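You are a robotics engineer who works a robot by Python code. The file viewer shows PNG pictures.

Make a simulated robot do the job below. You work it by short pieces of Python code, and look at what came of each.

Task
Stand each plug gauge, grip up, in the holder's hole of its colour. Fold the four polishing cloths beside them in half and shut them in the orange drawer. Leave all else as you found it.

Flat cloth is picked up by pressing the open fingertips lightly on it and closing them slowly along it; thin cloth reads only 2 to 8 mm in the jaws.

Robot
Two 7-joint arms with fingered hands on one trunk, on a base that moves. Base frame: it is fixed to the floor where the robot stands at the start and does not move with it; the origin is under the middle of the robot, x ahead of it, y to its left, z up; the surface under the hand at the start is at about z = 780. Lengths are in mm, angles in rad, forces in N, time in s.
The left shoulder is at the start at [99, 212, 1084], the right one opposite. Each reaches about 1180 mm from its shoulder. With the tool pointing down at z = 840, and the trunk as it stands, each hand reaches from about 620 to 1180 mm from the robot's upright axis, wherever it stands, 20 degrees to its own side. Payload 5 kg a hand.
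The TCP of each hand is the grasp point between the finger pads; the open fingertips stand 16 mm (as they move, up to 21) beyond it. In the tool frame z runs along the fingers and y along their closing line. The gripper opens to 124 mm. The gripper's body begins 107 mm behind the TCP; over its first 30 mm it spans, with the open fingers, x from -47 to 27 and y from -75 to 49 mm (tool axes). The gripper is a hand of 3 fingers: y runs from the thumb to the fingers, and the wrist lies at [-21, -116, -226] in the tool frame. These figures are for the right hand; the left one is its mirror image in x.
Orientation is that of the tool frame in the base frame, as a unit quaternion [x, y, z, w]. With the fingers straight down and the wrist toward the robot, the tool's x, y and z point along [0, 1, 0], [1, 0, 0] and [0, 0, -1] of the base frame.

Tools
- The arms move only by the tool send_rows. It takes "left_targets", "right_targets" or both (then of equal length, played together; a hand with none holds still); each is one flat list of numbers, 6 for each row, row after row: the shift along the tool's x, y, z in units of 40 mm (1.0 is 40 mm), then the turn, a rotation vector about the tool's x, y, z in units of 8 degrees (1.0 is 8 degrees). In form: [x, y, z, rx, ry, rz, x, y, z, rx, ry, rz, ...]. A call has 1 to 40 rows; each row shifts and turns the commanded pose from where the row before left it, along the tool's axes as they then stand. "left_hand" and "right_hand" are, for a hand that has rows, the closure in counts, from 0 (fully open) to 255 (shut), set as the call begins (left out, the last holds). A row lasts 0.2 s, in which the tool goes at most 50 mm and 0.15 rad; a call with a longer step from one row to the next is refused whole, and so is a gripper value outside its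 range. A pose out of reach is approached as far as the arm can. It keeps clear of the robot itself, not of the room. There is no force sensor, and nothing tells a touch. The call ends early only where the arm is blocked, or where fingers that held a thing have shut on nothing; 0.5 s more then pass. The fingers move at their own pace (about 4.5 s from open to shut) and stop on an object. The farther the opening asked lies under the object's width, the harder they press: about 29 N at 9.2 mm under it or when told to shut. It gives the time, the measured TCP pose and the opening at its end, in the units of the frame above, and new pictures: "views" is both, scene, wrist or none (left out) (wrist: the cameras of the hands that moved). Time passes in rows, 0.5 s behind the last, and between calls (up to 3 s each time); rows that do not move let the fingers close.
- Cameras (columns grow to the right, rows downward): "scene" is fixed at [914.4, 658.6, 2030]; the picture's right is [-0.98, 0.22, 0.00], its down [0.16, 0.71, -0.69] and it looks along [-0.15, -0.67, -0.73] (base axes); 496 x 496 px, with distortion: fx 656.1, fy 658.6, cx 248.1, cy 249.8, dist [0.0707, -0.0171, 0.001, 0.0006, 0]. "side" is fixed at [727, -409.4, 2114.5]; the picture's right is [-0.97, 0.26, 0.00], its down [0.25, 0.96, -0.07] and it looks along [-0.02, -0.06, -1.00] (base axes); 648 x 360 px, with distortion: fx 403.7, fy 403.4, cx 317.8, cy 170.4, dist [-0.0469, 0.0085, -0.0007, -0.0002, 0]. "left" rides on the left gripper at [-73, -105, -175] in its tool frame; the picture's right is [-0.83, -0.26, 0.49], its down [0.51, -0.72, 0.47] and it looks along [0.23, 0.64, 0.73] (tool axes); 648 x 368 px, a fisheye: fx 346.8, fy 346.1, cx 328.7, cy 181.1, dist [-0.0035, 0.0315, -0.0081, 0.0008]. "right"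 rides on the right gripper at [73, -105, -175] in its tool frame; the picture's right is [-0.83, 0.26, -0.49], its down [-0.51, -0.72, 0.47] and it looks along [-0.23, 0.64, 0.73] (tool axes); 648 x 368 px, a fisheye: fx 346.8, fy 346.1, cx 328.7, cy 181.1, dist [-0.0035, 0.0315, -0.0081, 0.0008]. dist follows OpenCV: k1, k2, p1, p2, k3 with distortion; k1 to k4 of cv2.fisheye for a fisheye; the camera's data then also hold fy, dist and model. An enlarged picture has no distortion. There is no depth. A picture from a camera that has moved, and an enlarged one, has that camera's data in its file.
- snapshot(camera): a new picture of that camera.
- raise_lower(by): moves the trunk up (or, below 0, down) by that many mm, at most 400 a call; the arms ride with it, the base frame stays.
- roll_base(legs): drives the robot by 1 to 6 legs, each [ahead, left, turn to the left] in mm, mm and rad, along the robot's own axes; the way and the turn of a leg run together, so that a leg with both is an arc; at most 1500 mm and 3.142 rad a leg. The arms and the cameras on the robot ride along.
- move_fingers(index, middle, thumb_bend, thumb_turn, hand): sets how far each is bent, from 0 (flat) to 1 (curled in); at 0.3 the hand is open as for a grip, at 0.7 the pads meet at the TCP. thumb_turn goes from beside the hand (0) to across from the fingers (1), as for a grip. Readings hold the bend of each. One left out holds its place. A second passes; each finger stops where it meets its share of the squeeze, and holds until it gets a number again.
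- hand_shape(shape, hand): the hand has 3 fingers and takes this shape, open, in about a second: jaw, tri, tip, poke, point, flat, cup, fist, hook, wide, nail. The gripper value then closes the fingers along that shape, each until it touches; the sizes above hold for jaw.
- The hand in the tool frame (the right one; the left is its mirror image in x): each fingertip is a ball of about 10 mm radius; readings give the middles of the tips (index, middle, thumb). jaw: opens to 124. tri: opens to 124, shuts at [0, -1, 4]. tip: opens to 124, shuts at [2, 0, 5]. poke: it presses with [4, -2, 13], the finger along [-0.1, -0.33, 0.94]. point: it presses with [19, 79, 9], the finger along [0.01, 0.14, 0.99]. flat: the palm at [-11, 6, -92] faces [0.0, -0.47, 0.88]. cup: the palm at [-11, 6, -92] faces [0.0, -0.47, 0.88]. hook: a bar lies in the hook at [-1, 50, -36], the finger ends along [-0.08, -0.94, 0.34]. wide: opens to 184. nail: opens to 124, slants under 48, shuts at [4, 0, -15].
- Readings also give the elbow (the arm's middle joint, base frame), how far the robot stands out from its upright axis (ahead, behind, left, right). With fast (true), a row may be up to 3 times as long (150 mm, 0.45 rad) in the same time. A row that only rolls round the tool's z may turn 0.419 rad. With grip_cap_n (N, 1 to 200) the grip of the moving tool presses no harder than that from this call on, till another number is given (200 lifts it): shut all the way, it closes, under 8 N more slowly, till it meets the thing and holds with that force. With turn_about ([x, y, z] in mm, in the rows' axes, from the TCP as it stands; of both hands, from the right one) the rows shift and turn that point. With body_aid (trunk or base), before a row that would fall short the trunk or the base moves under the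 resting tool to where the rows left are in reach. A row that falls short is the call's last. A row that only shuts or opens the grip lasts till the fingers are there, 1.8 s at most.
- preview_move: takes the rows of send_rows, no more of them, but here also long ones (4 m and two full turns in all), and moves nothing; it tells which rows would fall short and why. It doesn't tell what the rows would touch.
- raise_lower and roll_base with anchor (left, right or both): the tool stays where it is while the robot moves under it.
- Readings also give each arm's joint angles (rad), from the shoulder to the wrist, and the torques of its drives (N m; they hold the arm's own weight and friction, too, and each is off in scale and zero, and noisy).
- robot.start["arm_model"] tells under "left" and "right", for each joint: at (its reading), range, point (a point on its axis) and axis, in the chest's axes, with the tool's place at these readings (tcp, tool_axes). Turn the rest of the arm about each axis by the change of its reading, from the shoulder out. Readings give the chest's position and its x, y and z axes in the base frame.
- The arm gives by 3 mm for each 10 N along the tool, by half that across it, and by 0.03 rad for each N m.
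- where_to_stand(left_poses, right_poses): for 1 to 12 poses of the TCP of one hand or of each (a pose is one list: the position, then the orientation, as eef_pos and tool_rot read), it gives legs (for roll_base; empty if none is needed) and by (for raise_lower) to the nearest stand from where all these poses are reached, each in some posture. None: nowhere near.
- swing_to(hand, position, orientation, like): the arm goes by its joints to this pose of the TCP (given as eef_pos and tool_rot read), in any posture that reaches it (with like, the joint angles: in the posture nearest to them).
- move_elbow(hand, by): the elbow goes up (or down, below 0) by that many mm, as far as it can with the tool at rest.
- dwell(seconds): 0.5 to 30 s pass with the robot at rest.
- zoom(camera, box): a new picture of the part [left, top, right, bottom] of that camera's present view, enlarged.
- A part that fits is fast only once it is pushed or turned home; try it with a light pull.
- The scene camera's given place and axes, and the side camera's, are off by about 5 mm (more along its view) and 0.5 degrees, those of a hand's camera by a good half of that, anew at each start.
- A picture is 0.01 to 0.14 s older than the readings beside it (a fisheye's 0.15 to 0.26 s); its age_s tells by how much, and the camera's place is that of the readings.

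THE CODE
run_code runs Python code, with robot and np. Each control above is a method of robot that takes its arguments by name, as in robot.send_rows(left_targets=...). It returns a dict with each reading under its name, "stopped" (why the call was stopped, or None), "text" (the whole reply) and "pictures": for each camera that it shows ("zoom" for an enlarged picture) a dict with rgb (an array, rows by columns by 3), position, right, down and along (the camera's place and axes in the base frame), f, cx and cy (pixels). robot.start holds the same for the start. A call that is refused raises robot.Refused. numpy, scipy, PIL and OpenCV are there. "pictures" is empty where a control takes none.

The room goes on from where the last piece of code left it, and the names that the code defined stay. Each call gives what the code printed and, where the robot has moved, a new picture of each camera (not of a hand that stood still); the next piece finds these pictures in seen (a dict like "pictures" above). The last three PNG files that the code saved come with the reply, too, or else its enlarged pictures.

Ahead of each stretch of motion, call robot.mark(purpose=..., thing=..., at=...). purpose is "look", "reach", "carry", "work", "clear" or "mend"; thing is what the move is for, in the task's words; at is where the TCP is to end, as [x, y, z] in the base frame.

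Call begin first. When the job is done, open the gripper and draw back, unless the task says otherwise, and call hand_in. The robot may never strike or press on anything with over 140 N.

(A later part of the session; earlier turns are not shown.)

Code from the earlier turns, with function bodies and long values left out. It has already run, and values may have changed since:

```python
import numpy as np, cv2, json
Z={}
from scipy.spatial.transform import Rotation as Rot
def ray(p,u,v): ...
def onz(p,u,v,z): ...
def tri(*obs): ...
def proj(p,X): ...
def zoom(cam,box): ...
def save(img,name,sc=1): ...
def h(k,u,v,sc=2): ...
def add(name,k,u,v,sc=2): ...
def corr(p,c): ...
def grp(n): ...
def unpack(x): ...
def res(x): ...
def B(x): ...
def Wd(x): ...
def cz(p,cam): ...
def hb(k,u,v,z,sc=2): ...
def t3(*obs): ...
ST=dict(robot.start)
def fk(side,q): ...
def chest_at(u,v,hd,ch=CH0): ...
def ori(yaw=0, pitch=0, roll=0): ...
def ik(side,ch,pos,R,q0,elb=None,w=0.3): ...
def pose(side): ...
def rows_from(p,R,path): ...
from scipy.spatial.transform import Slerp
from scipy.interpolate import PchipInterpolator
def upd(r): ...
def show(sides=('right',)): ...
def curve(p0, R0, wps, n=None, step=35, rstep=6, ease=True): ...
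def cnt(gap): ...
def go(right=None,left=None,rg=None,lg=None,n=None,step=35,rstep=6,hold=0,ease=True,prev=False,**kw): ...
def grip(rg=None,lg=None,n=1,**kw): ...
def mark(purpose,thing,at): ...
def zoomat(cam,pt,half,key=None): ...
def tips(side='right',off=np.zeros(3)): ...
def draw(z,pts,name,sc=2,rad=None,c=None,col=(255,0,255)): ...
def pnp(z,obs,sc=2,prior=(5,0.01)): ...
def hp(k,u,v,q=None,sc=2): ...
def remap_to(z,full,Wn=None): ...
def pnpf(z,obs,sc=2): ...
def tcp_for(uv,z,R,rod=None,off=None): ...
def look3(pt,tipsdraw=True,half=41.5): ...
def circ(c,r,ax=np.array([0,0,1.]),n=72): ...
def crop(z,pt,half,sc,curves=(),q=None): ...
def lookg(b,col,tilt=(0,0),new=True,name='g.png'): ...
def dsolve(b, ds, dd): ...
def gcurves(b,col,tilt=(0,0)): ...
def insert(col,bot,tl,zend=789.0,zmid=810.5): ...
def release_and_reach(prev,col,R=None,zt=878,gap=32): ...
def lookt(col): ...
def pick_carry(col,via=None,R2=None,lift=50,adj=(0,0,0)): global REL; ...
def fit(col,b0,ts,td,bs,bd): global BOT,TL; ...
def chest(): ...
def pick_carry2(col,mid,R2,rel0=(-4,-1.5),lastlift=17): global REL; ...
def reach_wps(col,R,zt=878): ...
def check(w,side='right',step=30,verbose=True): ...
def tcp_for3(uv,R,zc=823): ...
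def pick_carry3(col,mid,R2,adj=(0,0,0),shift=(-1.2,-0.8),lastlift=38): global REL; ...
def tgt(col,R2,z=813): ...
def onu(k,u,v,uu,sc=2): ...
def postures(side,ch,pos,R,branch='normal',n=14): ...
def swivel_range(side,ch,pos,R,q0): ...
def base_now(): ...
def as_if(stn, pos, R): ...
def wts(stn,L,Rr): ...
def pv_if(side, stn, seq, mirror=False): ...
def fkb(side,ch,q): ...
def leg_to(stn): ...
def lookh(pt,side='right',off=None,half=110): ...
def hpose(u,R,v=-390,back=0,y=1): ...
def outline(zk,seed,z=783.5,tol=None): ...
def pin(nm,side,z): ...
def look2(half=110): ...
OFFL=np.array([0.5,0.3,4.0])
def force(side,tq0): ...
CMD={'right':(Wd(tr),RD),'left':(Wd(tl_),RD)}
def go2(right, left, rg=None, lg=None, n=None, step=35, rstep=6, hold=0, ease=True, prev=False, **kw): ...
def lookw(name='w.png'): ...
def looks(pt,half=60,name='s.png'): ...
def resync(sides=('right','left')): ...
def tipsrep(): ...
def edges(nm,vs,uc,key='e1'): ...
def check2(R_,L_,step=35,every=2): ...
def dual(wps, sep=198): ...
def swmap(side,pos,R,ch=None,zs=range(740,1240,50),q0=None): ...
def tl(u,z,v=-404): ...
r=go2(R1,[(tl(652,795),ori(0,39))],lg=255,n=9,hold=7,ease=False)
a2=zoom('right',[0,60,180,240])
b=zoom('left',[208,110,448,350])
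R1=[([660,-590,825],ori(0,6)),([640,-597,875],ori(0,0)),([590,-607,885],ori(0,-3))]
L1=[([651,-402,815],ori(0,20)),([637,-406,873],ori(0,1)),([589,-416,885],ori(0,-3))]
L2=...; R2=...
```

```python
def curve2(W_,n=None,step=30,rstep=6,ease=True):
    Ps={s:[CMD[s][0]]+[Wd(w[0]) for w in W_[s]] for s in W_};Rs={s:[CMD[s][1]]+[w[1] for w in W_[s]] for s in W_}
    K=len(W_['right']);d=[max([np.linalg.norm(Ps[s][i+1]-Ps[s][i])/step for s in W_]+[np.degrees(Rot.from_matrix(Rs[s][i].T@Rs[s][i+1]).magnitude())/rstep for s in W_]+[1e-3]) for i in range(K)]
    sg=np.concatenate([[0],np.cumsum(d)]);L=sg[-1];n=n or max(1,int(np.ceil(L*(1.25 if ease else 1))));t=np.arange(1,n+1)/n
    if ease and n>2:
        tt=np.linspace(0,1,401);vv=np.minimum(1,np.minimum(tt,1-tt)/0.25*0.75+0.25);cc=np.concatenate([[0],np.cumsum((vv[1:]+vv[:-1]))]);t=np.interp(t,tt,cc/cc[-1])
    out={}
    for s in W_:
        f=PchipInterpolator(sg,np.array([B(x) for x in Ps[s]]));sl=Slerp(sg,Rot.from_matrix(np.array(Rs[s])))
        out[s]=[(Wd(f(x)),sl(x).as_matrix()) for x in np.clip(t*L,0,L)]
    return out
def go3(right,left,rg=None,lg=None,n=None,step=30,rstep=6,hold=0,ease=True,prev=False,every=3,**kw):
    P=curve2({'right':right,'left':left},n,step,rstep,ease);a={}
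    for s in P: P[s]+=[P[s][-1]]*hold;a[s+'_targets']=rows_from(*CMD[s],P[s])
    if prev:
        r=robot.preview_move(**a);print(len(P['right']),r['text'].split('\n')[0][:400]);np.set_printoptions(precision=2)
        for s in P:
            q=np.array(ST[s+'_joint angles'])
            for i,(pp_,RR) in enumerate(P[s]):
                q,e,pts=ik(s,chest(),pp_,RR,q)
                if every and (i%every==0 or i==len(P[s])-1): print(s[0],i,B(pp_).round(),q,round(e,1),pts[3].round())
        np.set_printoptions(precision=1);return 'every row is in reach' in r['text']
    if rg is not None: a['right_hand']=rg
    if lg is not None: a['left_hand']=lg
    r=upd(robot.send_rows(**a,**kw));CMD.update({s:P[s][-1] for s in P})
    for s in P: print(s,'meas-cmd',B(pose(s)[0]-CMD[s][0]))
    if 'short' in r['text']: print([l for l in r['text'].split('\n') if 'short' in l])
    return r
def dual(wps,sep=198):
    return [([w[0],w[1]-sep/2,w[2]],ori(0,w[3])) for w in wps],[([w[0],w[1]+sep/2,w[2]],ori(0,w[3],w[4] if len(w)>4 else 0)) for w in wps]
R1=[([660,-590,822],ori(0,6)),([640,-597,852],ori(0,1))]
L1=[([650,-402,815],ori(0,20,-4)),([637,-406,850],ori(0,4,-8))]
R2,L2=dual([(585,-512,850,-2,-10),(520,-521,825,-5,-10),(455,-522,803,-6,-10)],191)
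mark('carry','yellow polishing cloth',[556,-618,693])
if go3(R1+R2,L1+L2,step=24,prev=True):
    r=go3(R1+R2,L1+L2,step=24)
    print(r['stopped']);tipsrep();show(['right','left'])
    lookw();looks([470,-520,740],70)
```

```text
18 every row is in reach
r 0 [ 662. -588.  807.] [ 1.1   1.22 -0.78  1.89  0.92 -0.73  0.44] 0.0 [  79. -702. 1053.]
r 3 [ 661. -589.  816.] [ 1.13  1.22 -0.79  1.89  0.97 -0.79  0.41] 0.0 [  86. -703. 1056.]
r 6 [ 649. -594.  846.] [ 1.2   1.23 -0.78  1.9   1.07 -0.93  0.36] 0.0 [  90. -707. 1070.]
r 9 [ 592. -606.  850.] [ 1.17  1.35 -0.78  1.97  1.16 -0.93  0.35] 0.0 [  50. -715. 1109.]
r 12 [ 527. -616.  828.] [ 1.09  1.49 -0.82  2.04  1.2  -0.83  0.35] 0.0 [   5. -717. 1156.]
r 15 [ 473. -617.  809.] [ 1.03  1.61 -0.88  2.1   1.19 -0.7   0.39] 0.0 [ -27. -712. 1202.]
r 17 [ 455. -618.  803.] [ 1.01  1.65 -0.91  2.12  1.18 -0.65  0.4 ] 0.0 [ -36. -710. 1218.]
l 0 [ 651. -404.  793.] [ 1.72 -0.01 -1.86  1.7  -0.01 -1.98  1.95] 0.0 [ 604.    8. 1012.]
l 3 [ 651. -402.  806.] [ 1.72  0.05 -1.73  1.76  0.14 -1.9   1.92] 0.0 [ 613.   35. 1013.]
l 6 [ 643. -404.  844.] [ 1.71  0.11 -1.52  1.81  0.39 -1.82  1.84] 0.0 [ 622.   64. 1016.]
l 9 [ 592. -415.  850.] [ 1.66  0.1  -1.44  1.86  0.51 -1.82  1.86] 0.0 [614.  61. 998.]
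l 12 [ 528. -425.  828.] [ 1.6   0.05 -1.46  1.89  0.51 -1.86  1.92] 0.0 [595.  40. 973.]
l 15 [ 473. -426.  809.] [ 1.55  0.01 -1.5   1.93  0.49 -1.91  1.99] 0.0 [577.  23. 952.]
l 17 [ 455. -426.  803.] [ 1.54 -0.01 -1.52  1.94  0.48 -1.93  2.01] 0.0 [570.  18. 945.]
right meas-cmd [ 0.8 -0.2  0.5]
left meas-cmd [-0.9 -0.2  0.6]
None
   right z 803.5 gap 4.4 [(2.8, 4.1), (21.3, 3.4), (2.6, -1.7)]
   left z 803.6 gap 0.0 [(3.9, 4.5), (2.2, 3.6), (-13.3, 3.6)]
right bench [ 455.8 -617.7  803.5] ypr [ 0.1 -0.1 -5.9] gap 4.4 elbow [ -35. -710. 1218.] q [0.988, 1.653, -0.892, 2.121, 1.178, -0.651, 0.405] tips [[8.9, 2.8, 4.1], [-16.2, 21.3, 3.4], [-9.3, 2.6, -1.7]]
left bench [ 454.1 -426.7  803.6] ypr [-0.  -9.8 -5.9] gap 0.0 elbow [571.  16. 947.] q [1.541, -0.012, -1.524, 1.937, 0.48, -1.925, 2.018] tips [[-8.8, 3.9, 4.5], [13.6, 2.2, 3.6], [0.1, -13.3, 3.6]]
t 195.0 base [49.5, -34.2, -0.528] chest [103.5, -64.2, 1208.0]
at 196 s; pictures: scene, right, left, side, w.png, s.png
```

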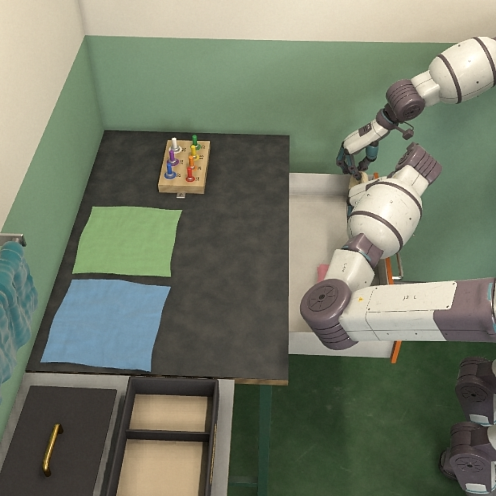

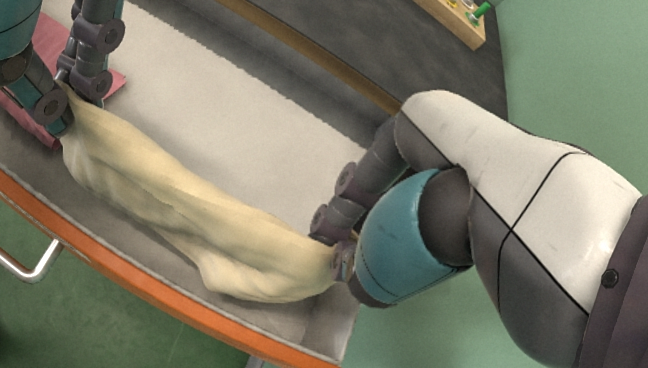

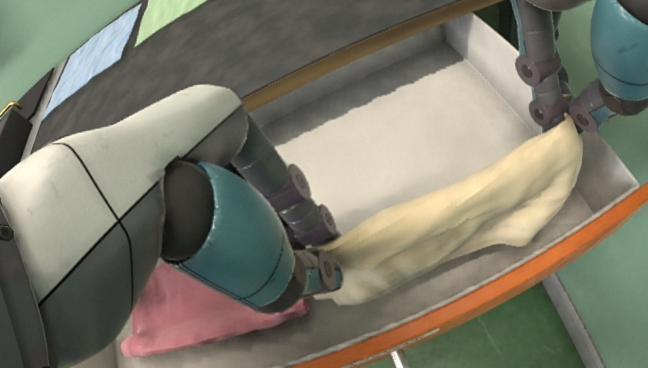

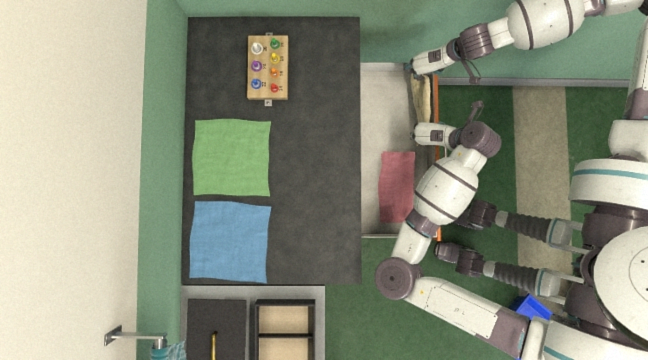

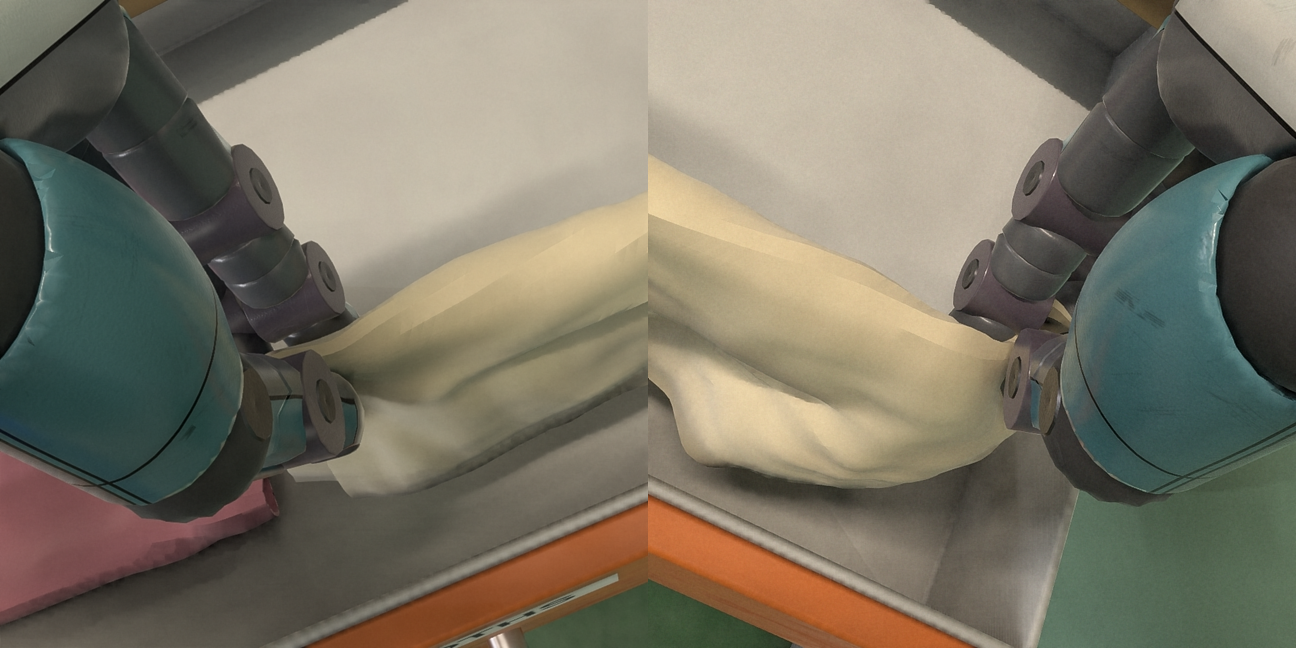

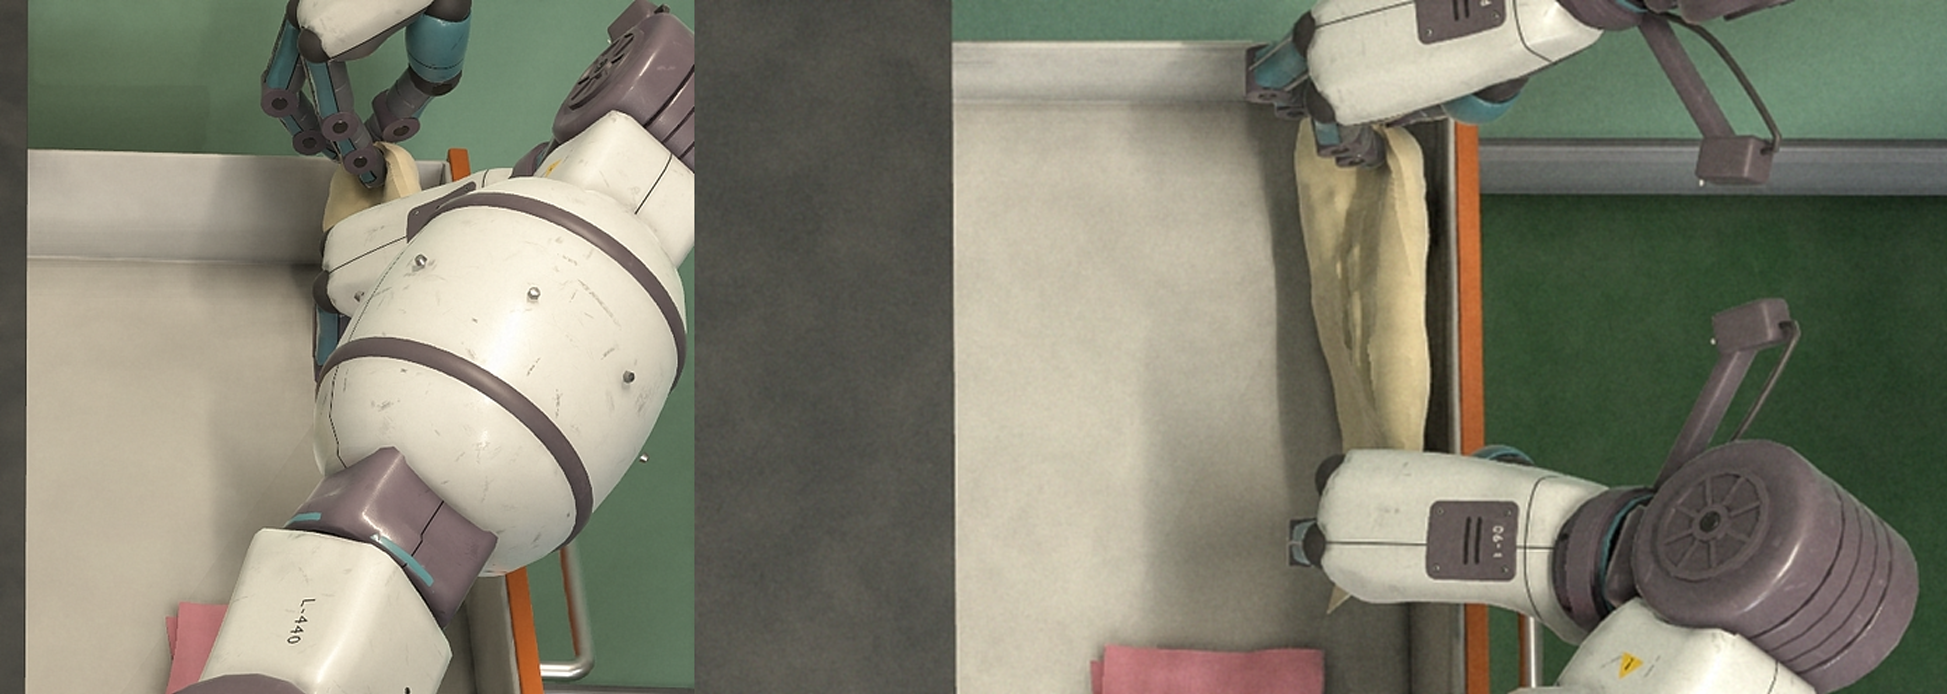

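```python
a=zoom('right',[40,60,360,330]);a['cam']='right';Z['ya']=a;save(a['rgb'],'a.png',2)
b=zoom('left',[290,70,610,340]);b['cam']='left';Z['yb']=b;save(b['rgb'],'b.png',2)
z=zoomat('side',[460,-520,740],75,'y1');save(z['rgb'],'c.png',2.5)
```

```text
at 196 s; pictures: a.png, b.png, c.png
```

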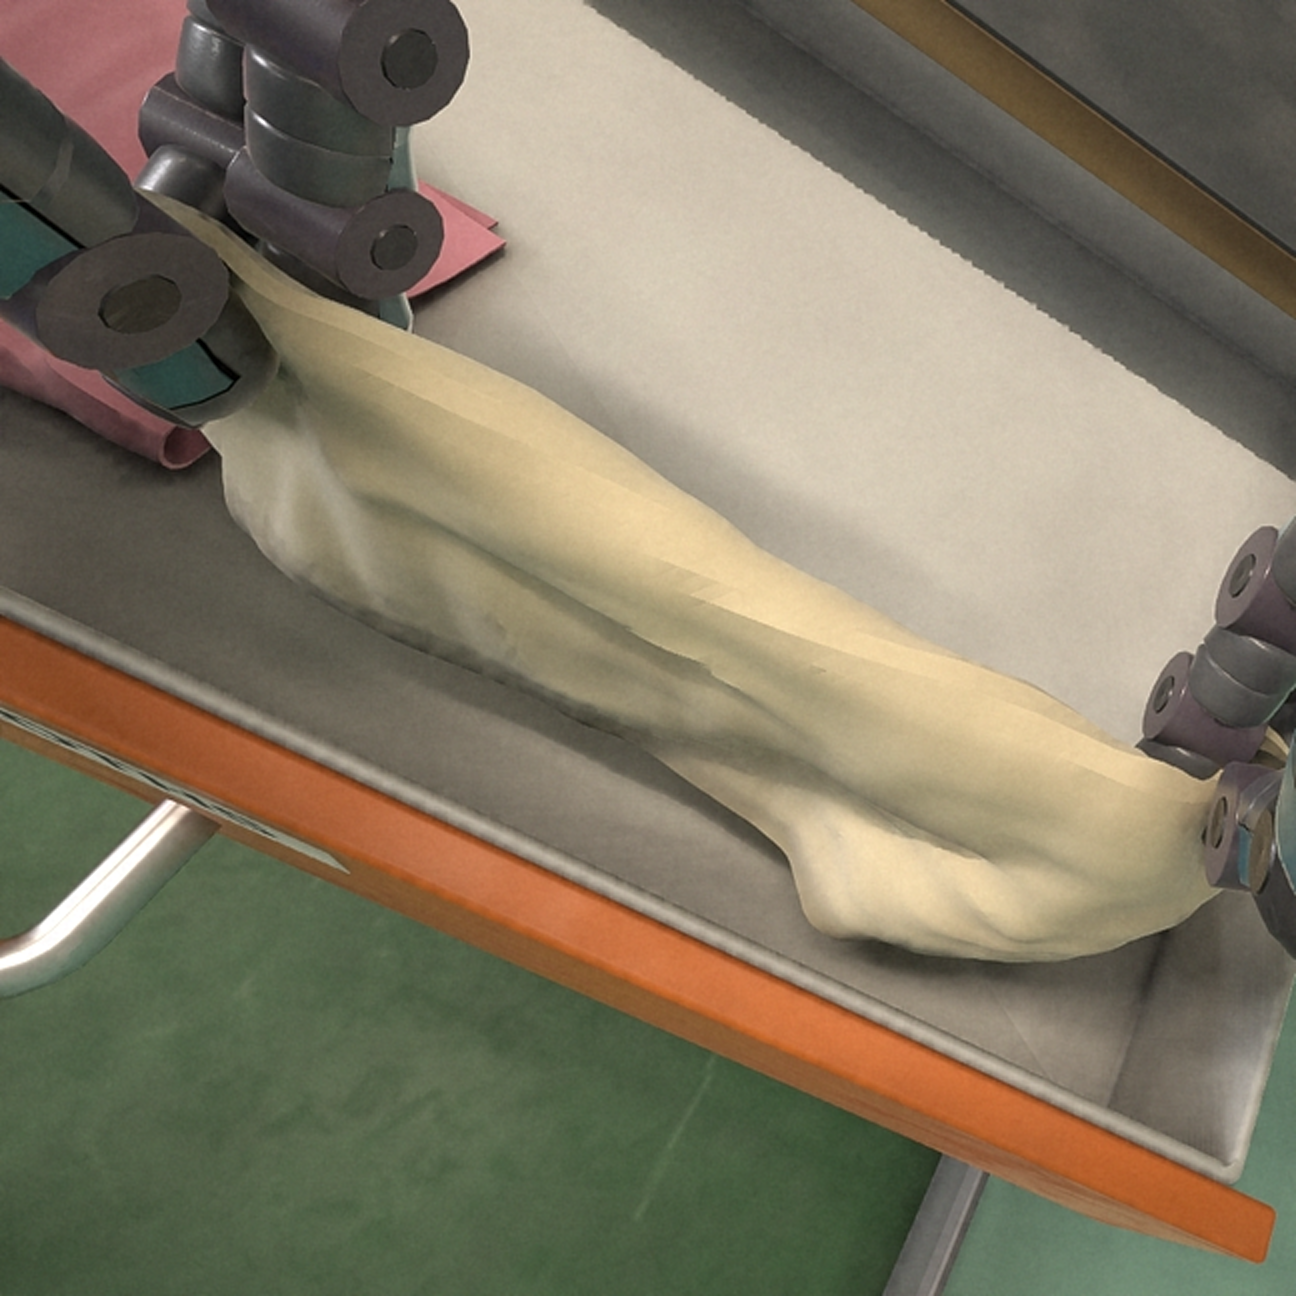

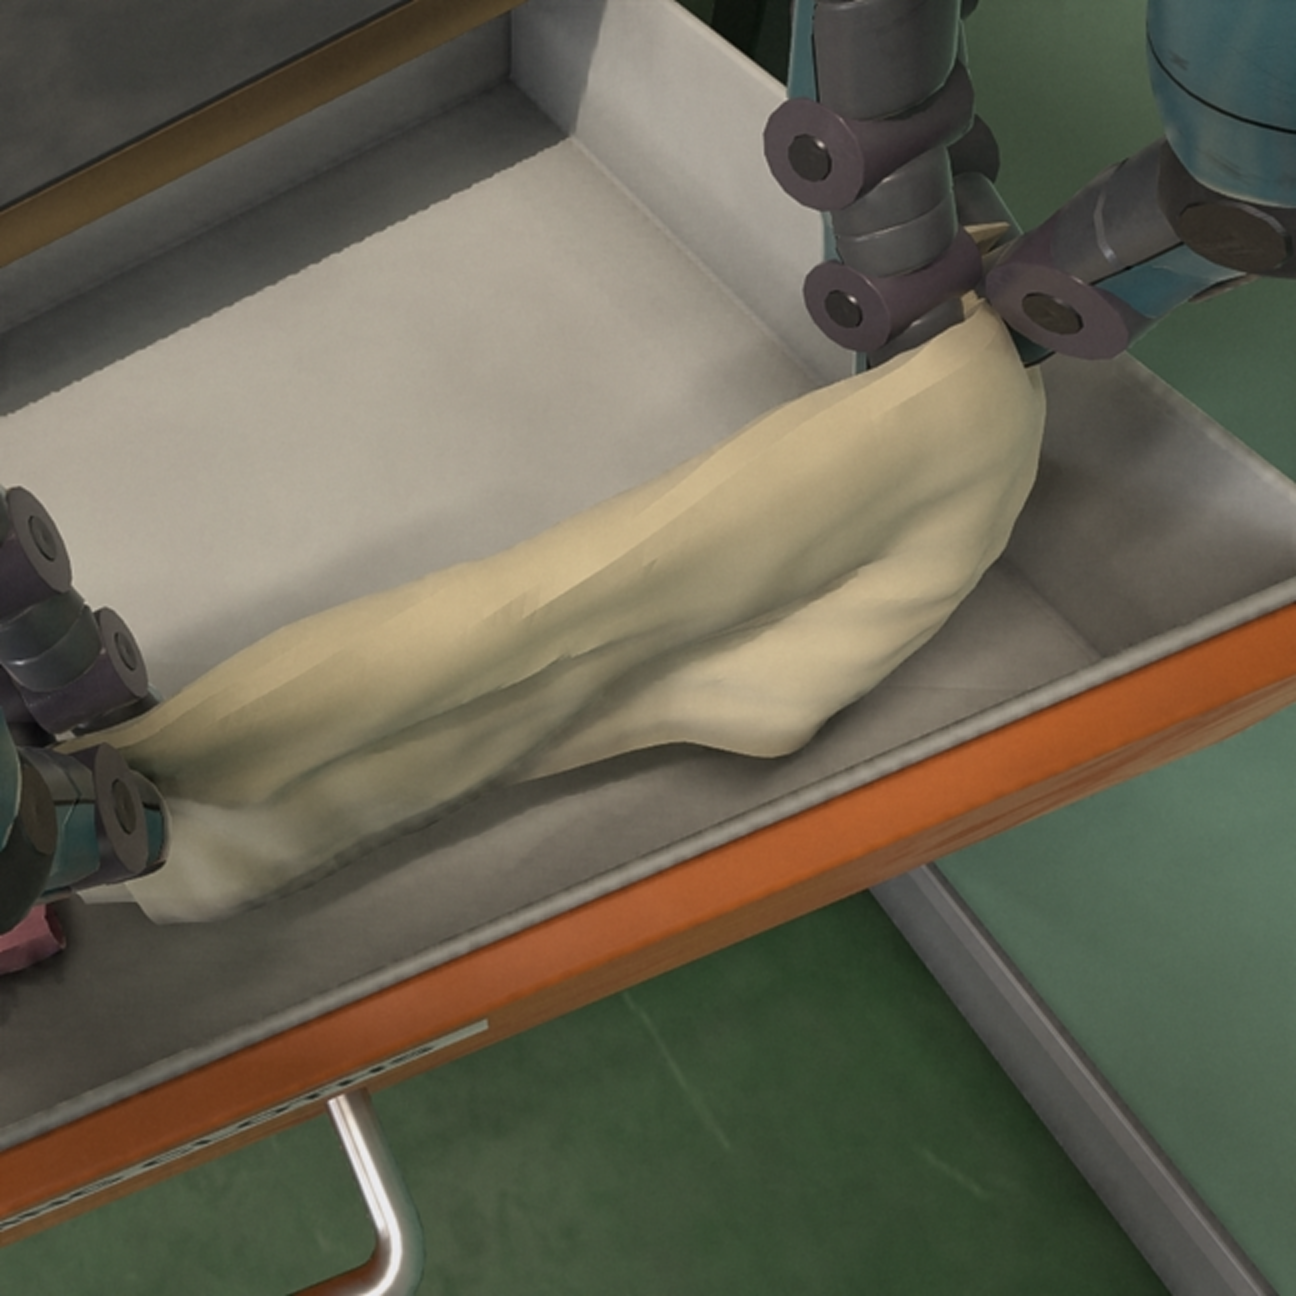

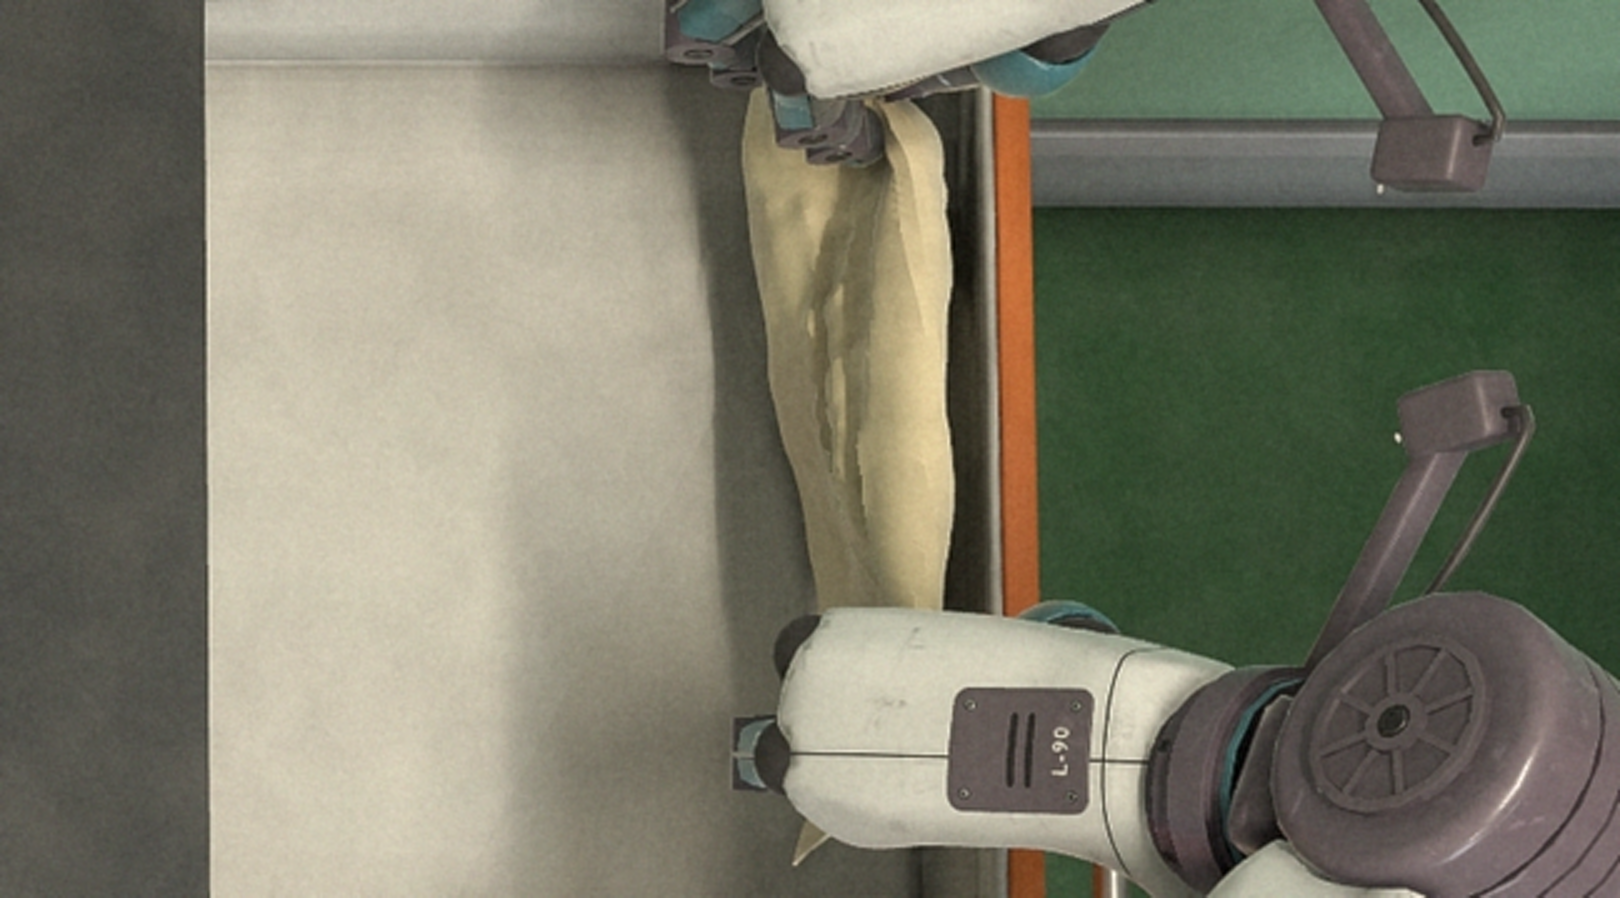

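```python
print('bump',t3(h('ya',822,930),h('yb',790,753)))
print('left',t3(h('ya',235,510),h('yb',165,920)))
print('left corner',t3(h('y1',795,865,2.5),h('yb',76,897)))
# epipolar match of the two lower outlines
A_=np.array([(225,470),(235,515),(270,560),(330,600),(420,645),(520,690),(620,738),(700,790),(785,850),(805,905),(840,936),(930,955),(1030,962),(1120,947),(1190,915)],float)
B_=np.array([(130,895),(160,921),(230,917),(330,870),(430,820),(520,780),(600,757),(690,742),(780,757),(830,720),(935,635),(1000,555),(1035,470),(1045,400)],float)
tt=np.linspace(0,len(B_)-1,200);Bd=np.stack([np.interp(tt,np.arange(len(B_)),B_[:,k]) for k in (0,1)],1)
for pa in A_:
    res=[t3(h('ya',*pa),h('yb',*pb)) for pb in Bd[::2]];e=np.array([np.sum(x[1]) if 660<x[0][2]<820 else 99 for x in res]);i=np.argmin(e)
    print(pa,res[i][0],e[i])
looks([455,-500,740],45)
```

```text
bump (array([ 413.7, -564.2,  740.3]), array([1.2, 1.2]))
left (array([ 438.1, -416.7,  734.7]), array([0.3, 0.3]))
left corner (array([ 459.2, -389.7,  713.9]), array([0.7, 0.7]))
[225. 470.] [ 441.5 -414.3  743.9] 0.0
[235. 515.] [ 434.  -422.7  745.6] 0.0
[270. 560.] [ 427.1 -437.9  756.1] 0.8
[330. 600.] [ 438.  -431.2  707.4] 2.4
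[420. 645.] [ 447.9 -439.1  666.6] 3.0
[520. 690.] [ 448.8 -466.1  666.7] 2.6
[620. 738.] [ 412.3 -516.1  813.1] 0.0
[700. 790.] [ 416.8 -528.7  786.7] 0.0
[785. 850.] [ 422.3 -548.1  747.8] 0.6
[805. 905.] [ 413.3 -557.4  752. ] 0.2
[840. 936.] [ 419.1 -571.3  712.3] 2.4
[930. 955.] [ 428.6 -599.2  683.8] 0.2
[1030.  962.] [ 429.6 -615.9  724.1] 0.2
[1120.  947.] [ 436.5 -628.5  749.1] 0.4
[1190.  915.] [ 446.4 -637.1  763.8] 0.2
at 196 s; pictures: s.png
```

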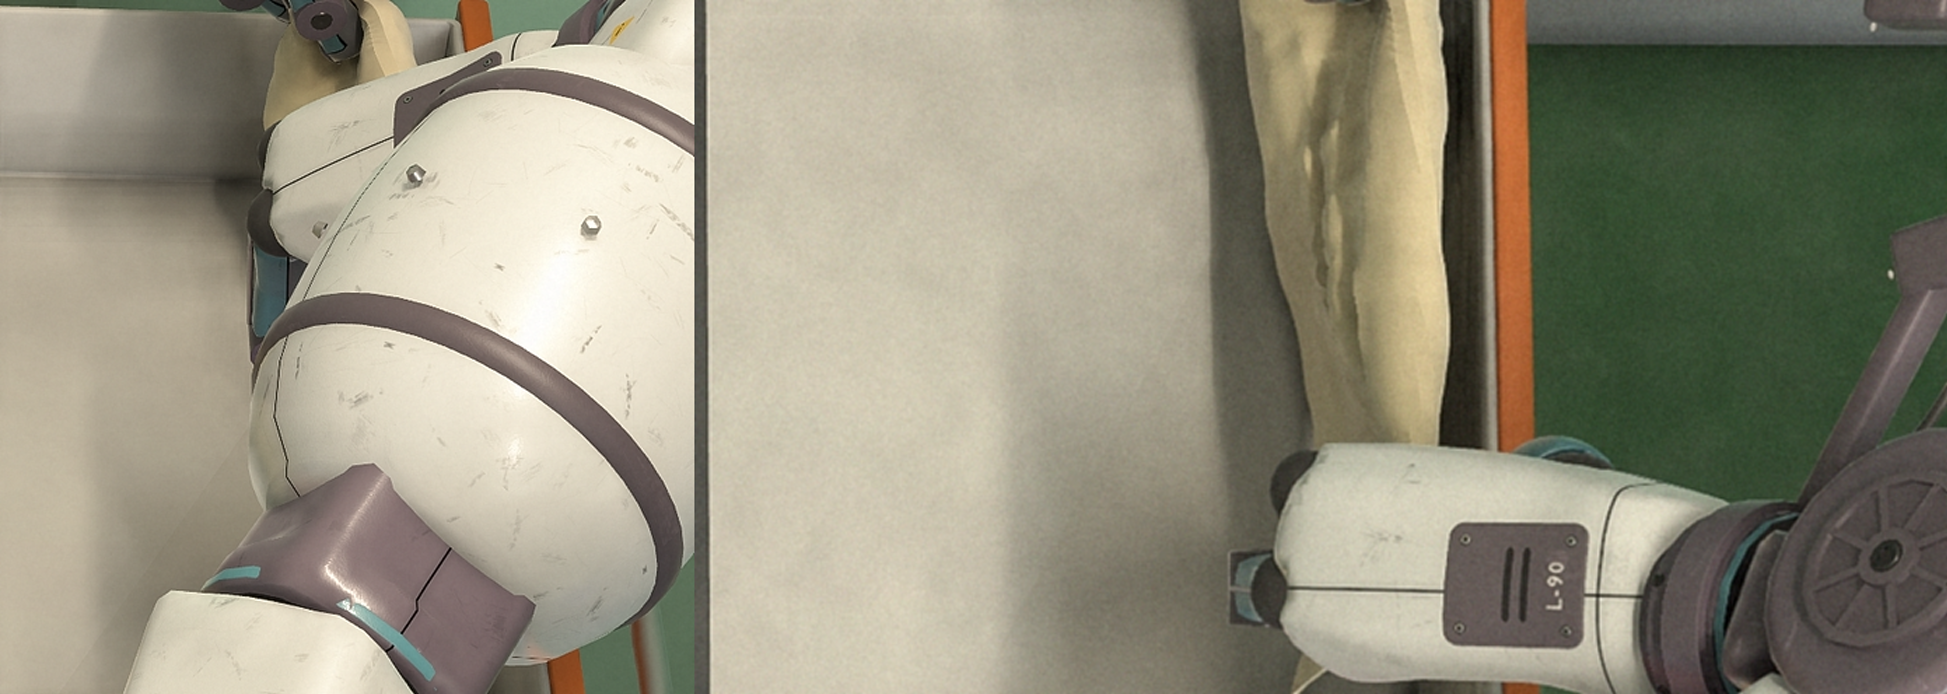

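```python
R1=[([490,-617.5,822],ori(0,28))];L1=[([490,-426.5,822],ori(0,0,-14))]
mark('look','yellow polishing cloth',[490,-617.5,822])
if go3(R1,L1,step=24,prev=True,every=2):
    r=go3(R1,L1,step=24)
    print(r['stopped']);tipsrep();show(['right','left'])
    a=zoom('right',[40,60,360,330]);a['cam']='right';Z['ya']=a;save(a['rgb'],'a.png',2)
    b=zoom('left',[290,70,610,340]);b['cam']='left';Z['yb']=b;save(b['rgb'],'b.png',2)
```

```text
8 every row is in reach
r 0 [ 457. -618.  804.] [ 0.98  1.67 -0.91  2.13  1.14 -0.6   0.44] 0.0 [ -39. -709. 1225.]
r 2 [ 467. -618.  810.] [ 1.02  1.71 -1.02  2.15  0.89 -0.38  0.66] 0.0 [ -51. -704. 1241.]
r 4 [ 478. -618.  815.] [ 1.31  1.72 -1.36  2.16  0.31 -0.24  1.15] 0.0 [ -70. -700. 1230.]
r 6 [ 488. -618.  821.] [ 1.83  1.73 -1.9   2.16 -0.41 -0.21  1.78] 0.0 [ -93. -693. 1198.]
r 7 [ 490. -618.  822.] [ 1.97  1.74 -2.03  2.15 -0.59 -0.21  1.93] 0.0 [ -98. -690. 1189.]
l 0 [ 457. -426.  804.] [ 1.54 -0.01 -1.52  1.94  0.47 -1.92  2.02] 0.0 [572.  19. 948.]
l 2 [ 467. -427.  810.] [ 1.55  0.   -1.53  1.95  0.45 -1.91  2.02] 0.0 [576.  22. 952.]
l 4 [ 478. -426.  815.] [ 1.57  0.01 -1.53  1.96  0.42 -1.91  2.03] 0.0 [581.  27. 957.]
l 6 [ 488. -426.  821.] [ 1.58  0.02 -1.54  1.96  0.4  -1.9   2.04] 0.0 [584.  30. 961.]
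l 7 [ 490. -426.  822.] [ 1.58  0.03 -1.54  1.96  0.39 -1.9   2.04] 0.0 [585.  31. 962.]
right meas-cmd [ 1.3  0.  -0.3]
left meas-cmd [-0.6  0.6  0.6]
None
   right z 821.7 gap 4.4 [(2.8, 4.1), (21.3, 3.4), (2.6, -1.7)]
   left z 822.6 gap 0.0 [(3.9, 4.5), (2.2, 3.6), (-13.3, 3.6)]
right bench [ 491.3 -617.5  821.7] ypr [ 0.1  0.1 27.7] gap 4.4 elbow [ -85. -696. 1206.] q [1.686, 1.723, -1.782, 2.149, -0.712, -0.232, 2.082] tips [[8.9, 2.8, 4.1], [-16.2, 21.3, 3.4], [-9.3, 2.6, -1.7]]
left bench [ 489.4 -425.9  822.6] ypr [ -0.3 -13.9  -0. ] gap 0.0 elbow [586.  32. 962.] q [1.581, 0.028, -1.539, 1.969, 0.396, -1.897, 2.037] tips [[-8.8, 3.9, 4.5], [13.6, 2.2, 3.6], [0.1, -13.3, 3.6]]
t 198.1 base [49.5, -34.2, -0.526] chest [103.9, -64.2, 1207.7]
at 198 s; pictures: scene, right, left, side, a.png, b.png
```

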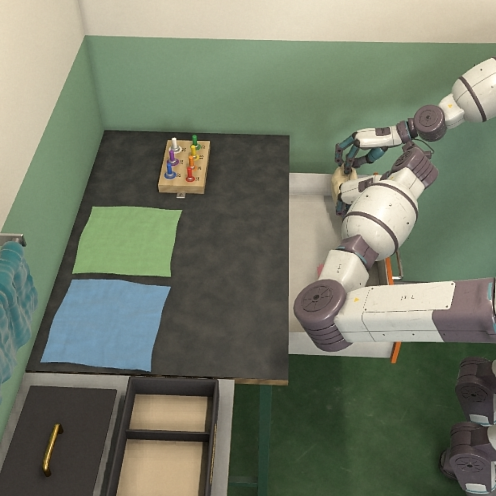

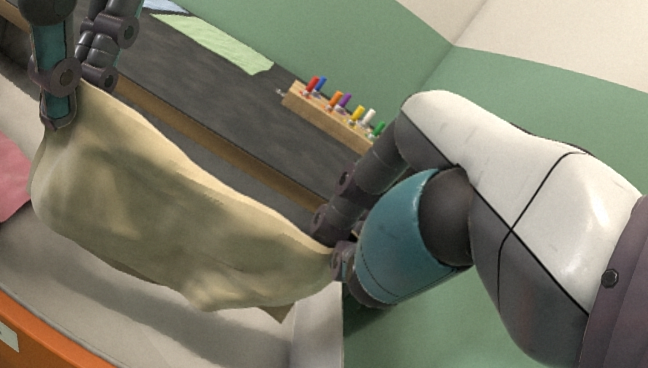

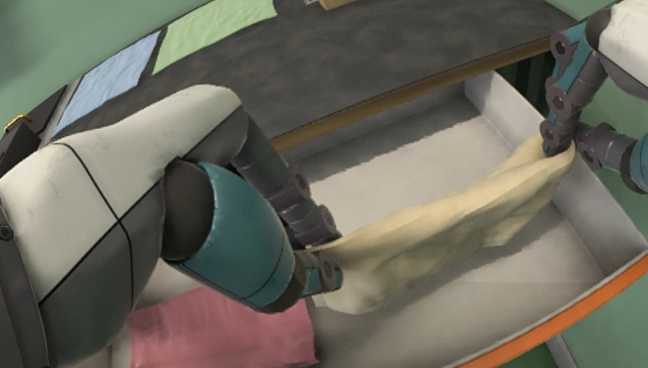

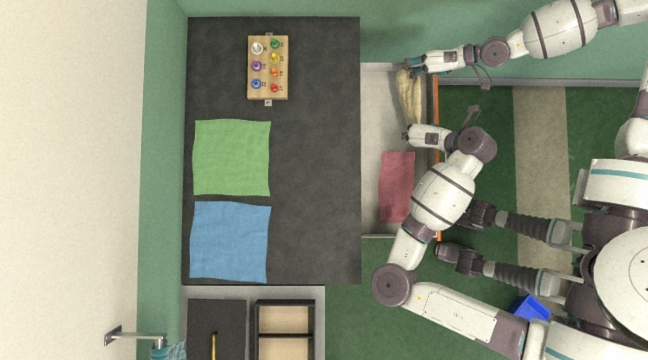

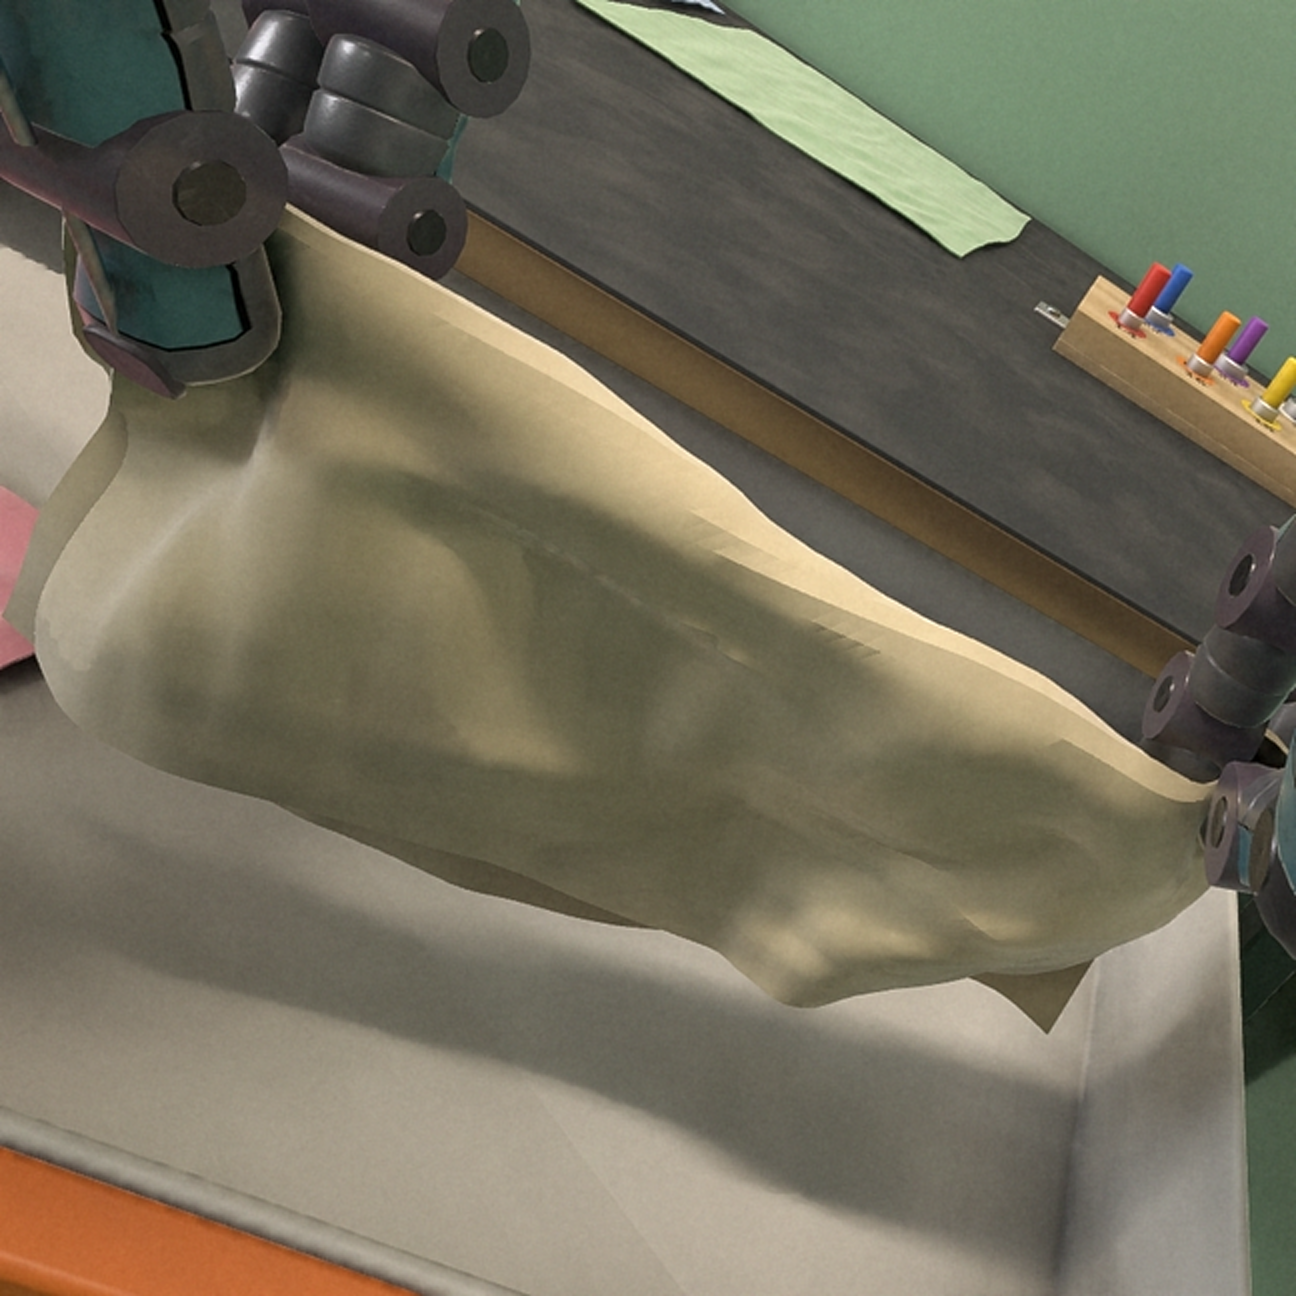

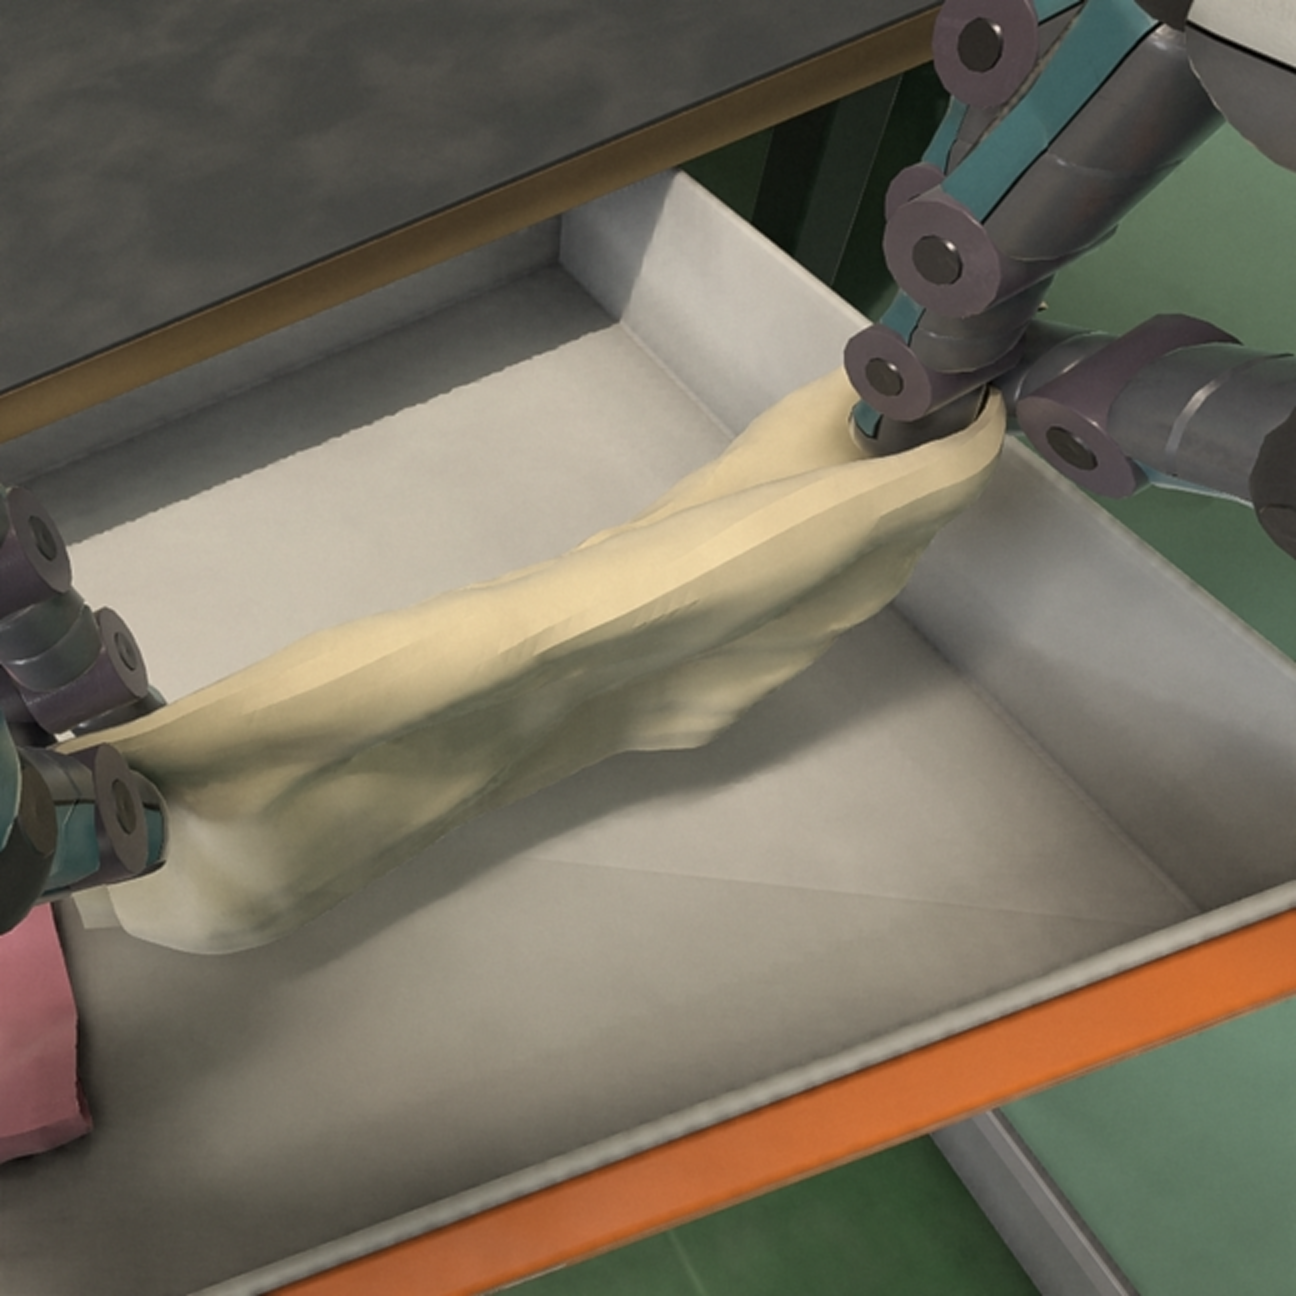

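```python
mark('mend','yellow polishing cloth',[535,-617.5,835])
R1=[([535,-617.5,835],ori(0,3))];L1=[([535,-426.5,835],ori(0,0,-14))]
if go3(R1,L1,step=24,prev=True,every=2):
    r=go3(R1,L1,step=24);show(['right','left'])
    offs=[0,42,-42,0,42,-42,0,42,-42,0,0]
    aa={}
    for s in ('right','left'):
        p0,R0=CMD[s];aa[s+'_targets']=rows_from(p0,R0,[(p0+Wd([o,0,0]),R0) for o in offs[1:]])
    r=upd(robot.send_rows(**aa,fast=True));print(r['stopped'],[l for l in r['text'].split('\n') if 'short' in l]);tipsrep();show(['right','left'])
    a=zoom('right',[40,60,360,330]);a['cam']='right';Z['ya']=a;save(a['rgb'],'a.png',2)
    b=zoom('left',[290,70,610,340]);b['cam']='left';Z['yb']=b;save(b['rgb'],'b.png',2)
```

```text
6 every row is in reach
r 0 [ 495. -618.  823.] [ 1.57  1.71 -1.65  2.15 -0.49 -0.22  1.88] 0.0 [ -78. -698. 1212.]
r 2 [ 512. -618.  828.] [ 1.16  1.67 -1.13  2.13  0.56 -0.29  0.94] 0.0 [ -46. -707. 1220.]
r 4 [ 530. -618.  834.] [ 1.19  1.58 -1.02  2.08  1.06 -0.56  0.49] 0.0 [ -20. -714. 1189.]
r 5 [ 535. -618.  835.] [ 1.21  1.55 -1.01  2.07  1.12 -0.64  0.44] 0.0 [ -10. -715. 1179.]
l 0 [ 495. -427.  823.] [ 1.58  0.03 -1.53  1.96  0.4  -1.89  2.03] 0.0 [587.  33. 964.]
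l 2 [ 512. -426.  828.] [ 1.6   0.05 -1.52  1.95  0.41 -1.87  2.01] 0.0 [593.  39. 970.]
l 4 [ 530. -426.  834.] [ 1.61  0.06 -1.5   1.93  0.42 -1.85  1.99] 0.0 [598.  46. 976.]
l 5 [ 535. -426.  835.] [ 1.62  0.06 -1.5   1.93  0.43 -1.84  1.98] 0.0 [600.  47. 977.]
right meas-cmd [ 1.4 -0.1 -0.5]
left meas-cmd [-0.7  0.5 -0.2]
right bench [ 536.4 -617.6  834.5] ypr [0.  0.1 2.9] gap 4.4 elbow [ -10. -715. 1176.] q [1.051, 1.545, -0.84, 2.061, 1.119, -0.646, 0.428] tips [[8.9, 2.8, 4.1], [-16.2, 21.3, 3.4], [-9.3, 2.6, -1.7]]
left bench [ 534.3 -426.   834.8] ypr [ -0.1 -14.   -0.1] gap 0.0 elbow [600.  48. 978.] q [1.616, 0.066, -1.499, 1.932, 0.429, -1.84, 1.981] tips [[-8.8, 3.9, 4.5], [13.6, 2.2, 3.6], [0.1, -13.3, 3.6]]
t 199.9 base [49.5, -34.2, -0.528] chest [103.7, -64.8, 1208.1]
None []
   right z 834.7 gap 4.4 [(2.8, 4.1), (21.3, 3.4), (2.6, -1.7)]
   left z 835.3 gap 0.0 [(3.9, 4.5), (2.2, 3.6), (-13.3, 3.6)]
right bench [ 535.2 -617.9  834.7] ypr [ 0.  -0.1  3. ] gap 4.4 elbow [ -11. -715. 1177.] q [1.08, 1.546, -0.873, 2.063, 1.112, -0.641, 0.435] tips [[8.9, 2.8, 4.1], [-16.2, 21.3, 3.4], [-9.3, 2.6, -1.7]]
left bench [ 534.  -426.   835.3] ypr [ -0.2 -14.2   0. ] gap 0.0 elbow [599.  48. 978.] q [1.614, 0.068, -1.499, 1.932, 0.428, -1.838, 1.984] tips [[-8.8, 3.9, 4.5], [13.6, 2.2, 3.6], [0.1, -13.3, 3.6]]
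t 202.8 base [49.2, -34.1, -0.528] chest [103.2, -64.5, 1208.5]
at 204 s; pictures: scene, right, left, side, a.png, b.png
```

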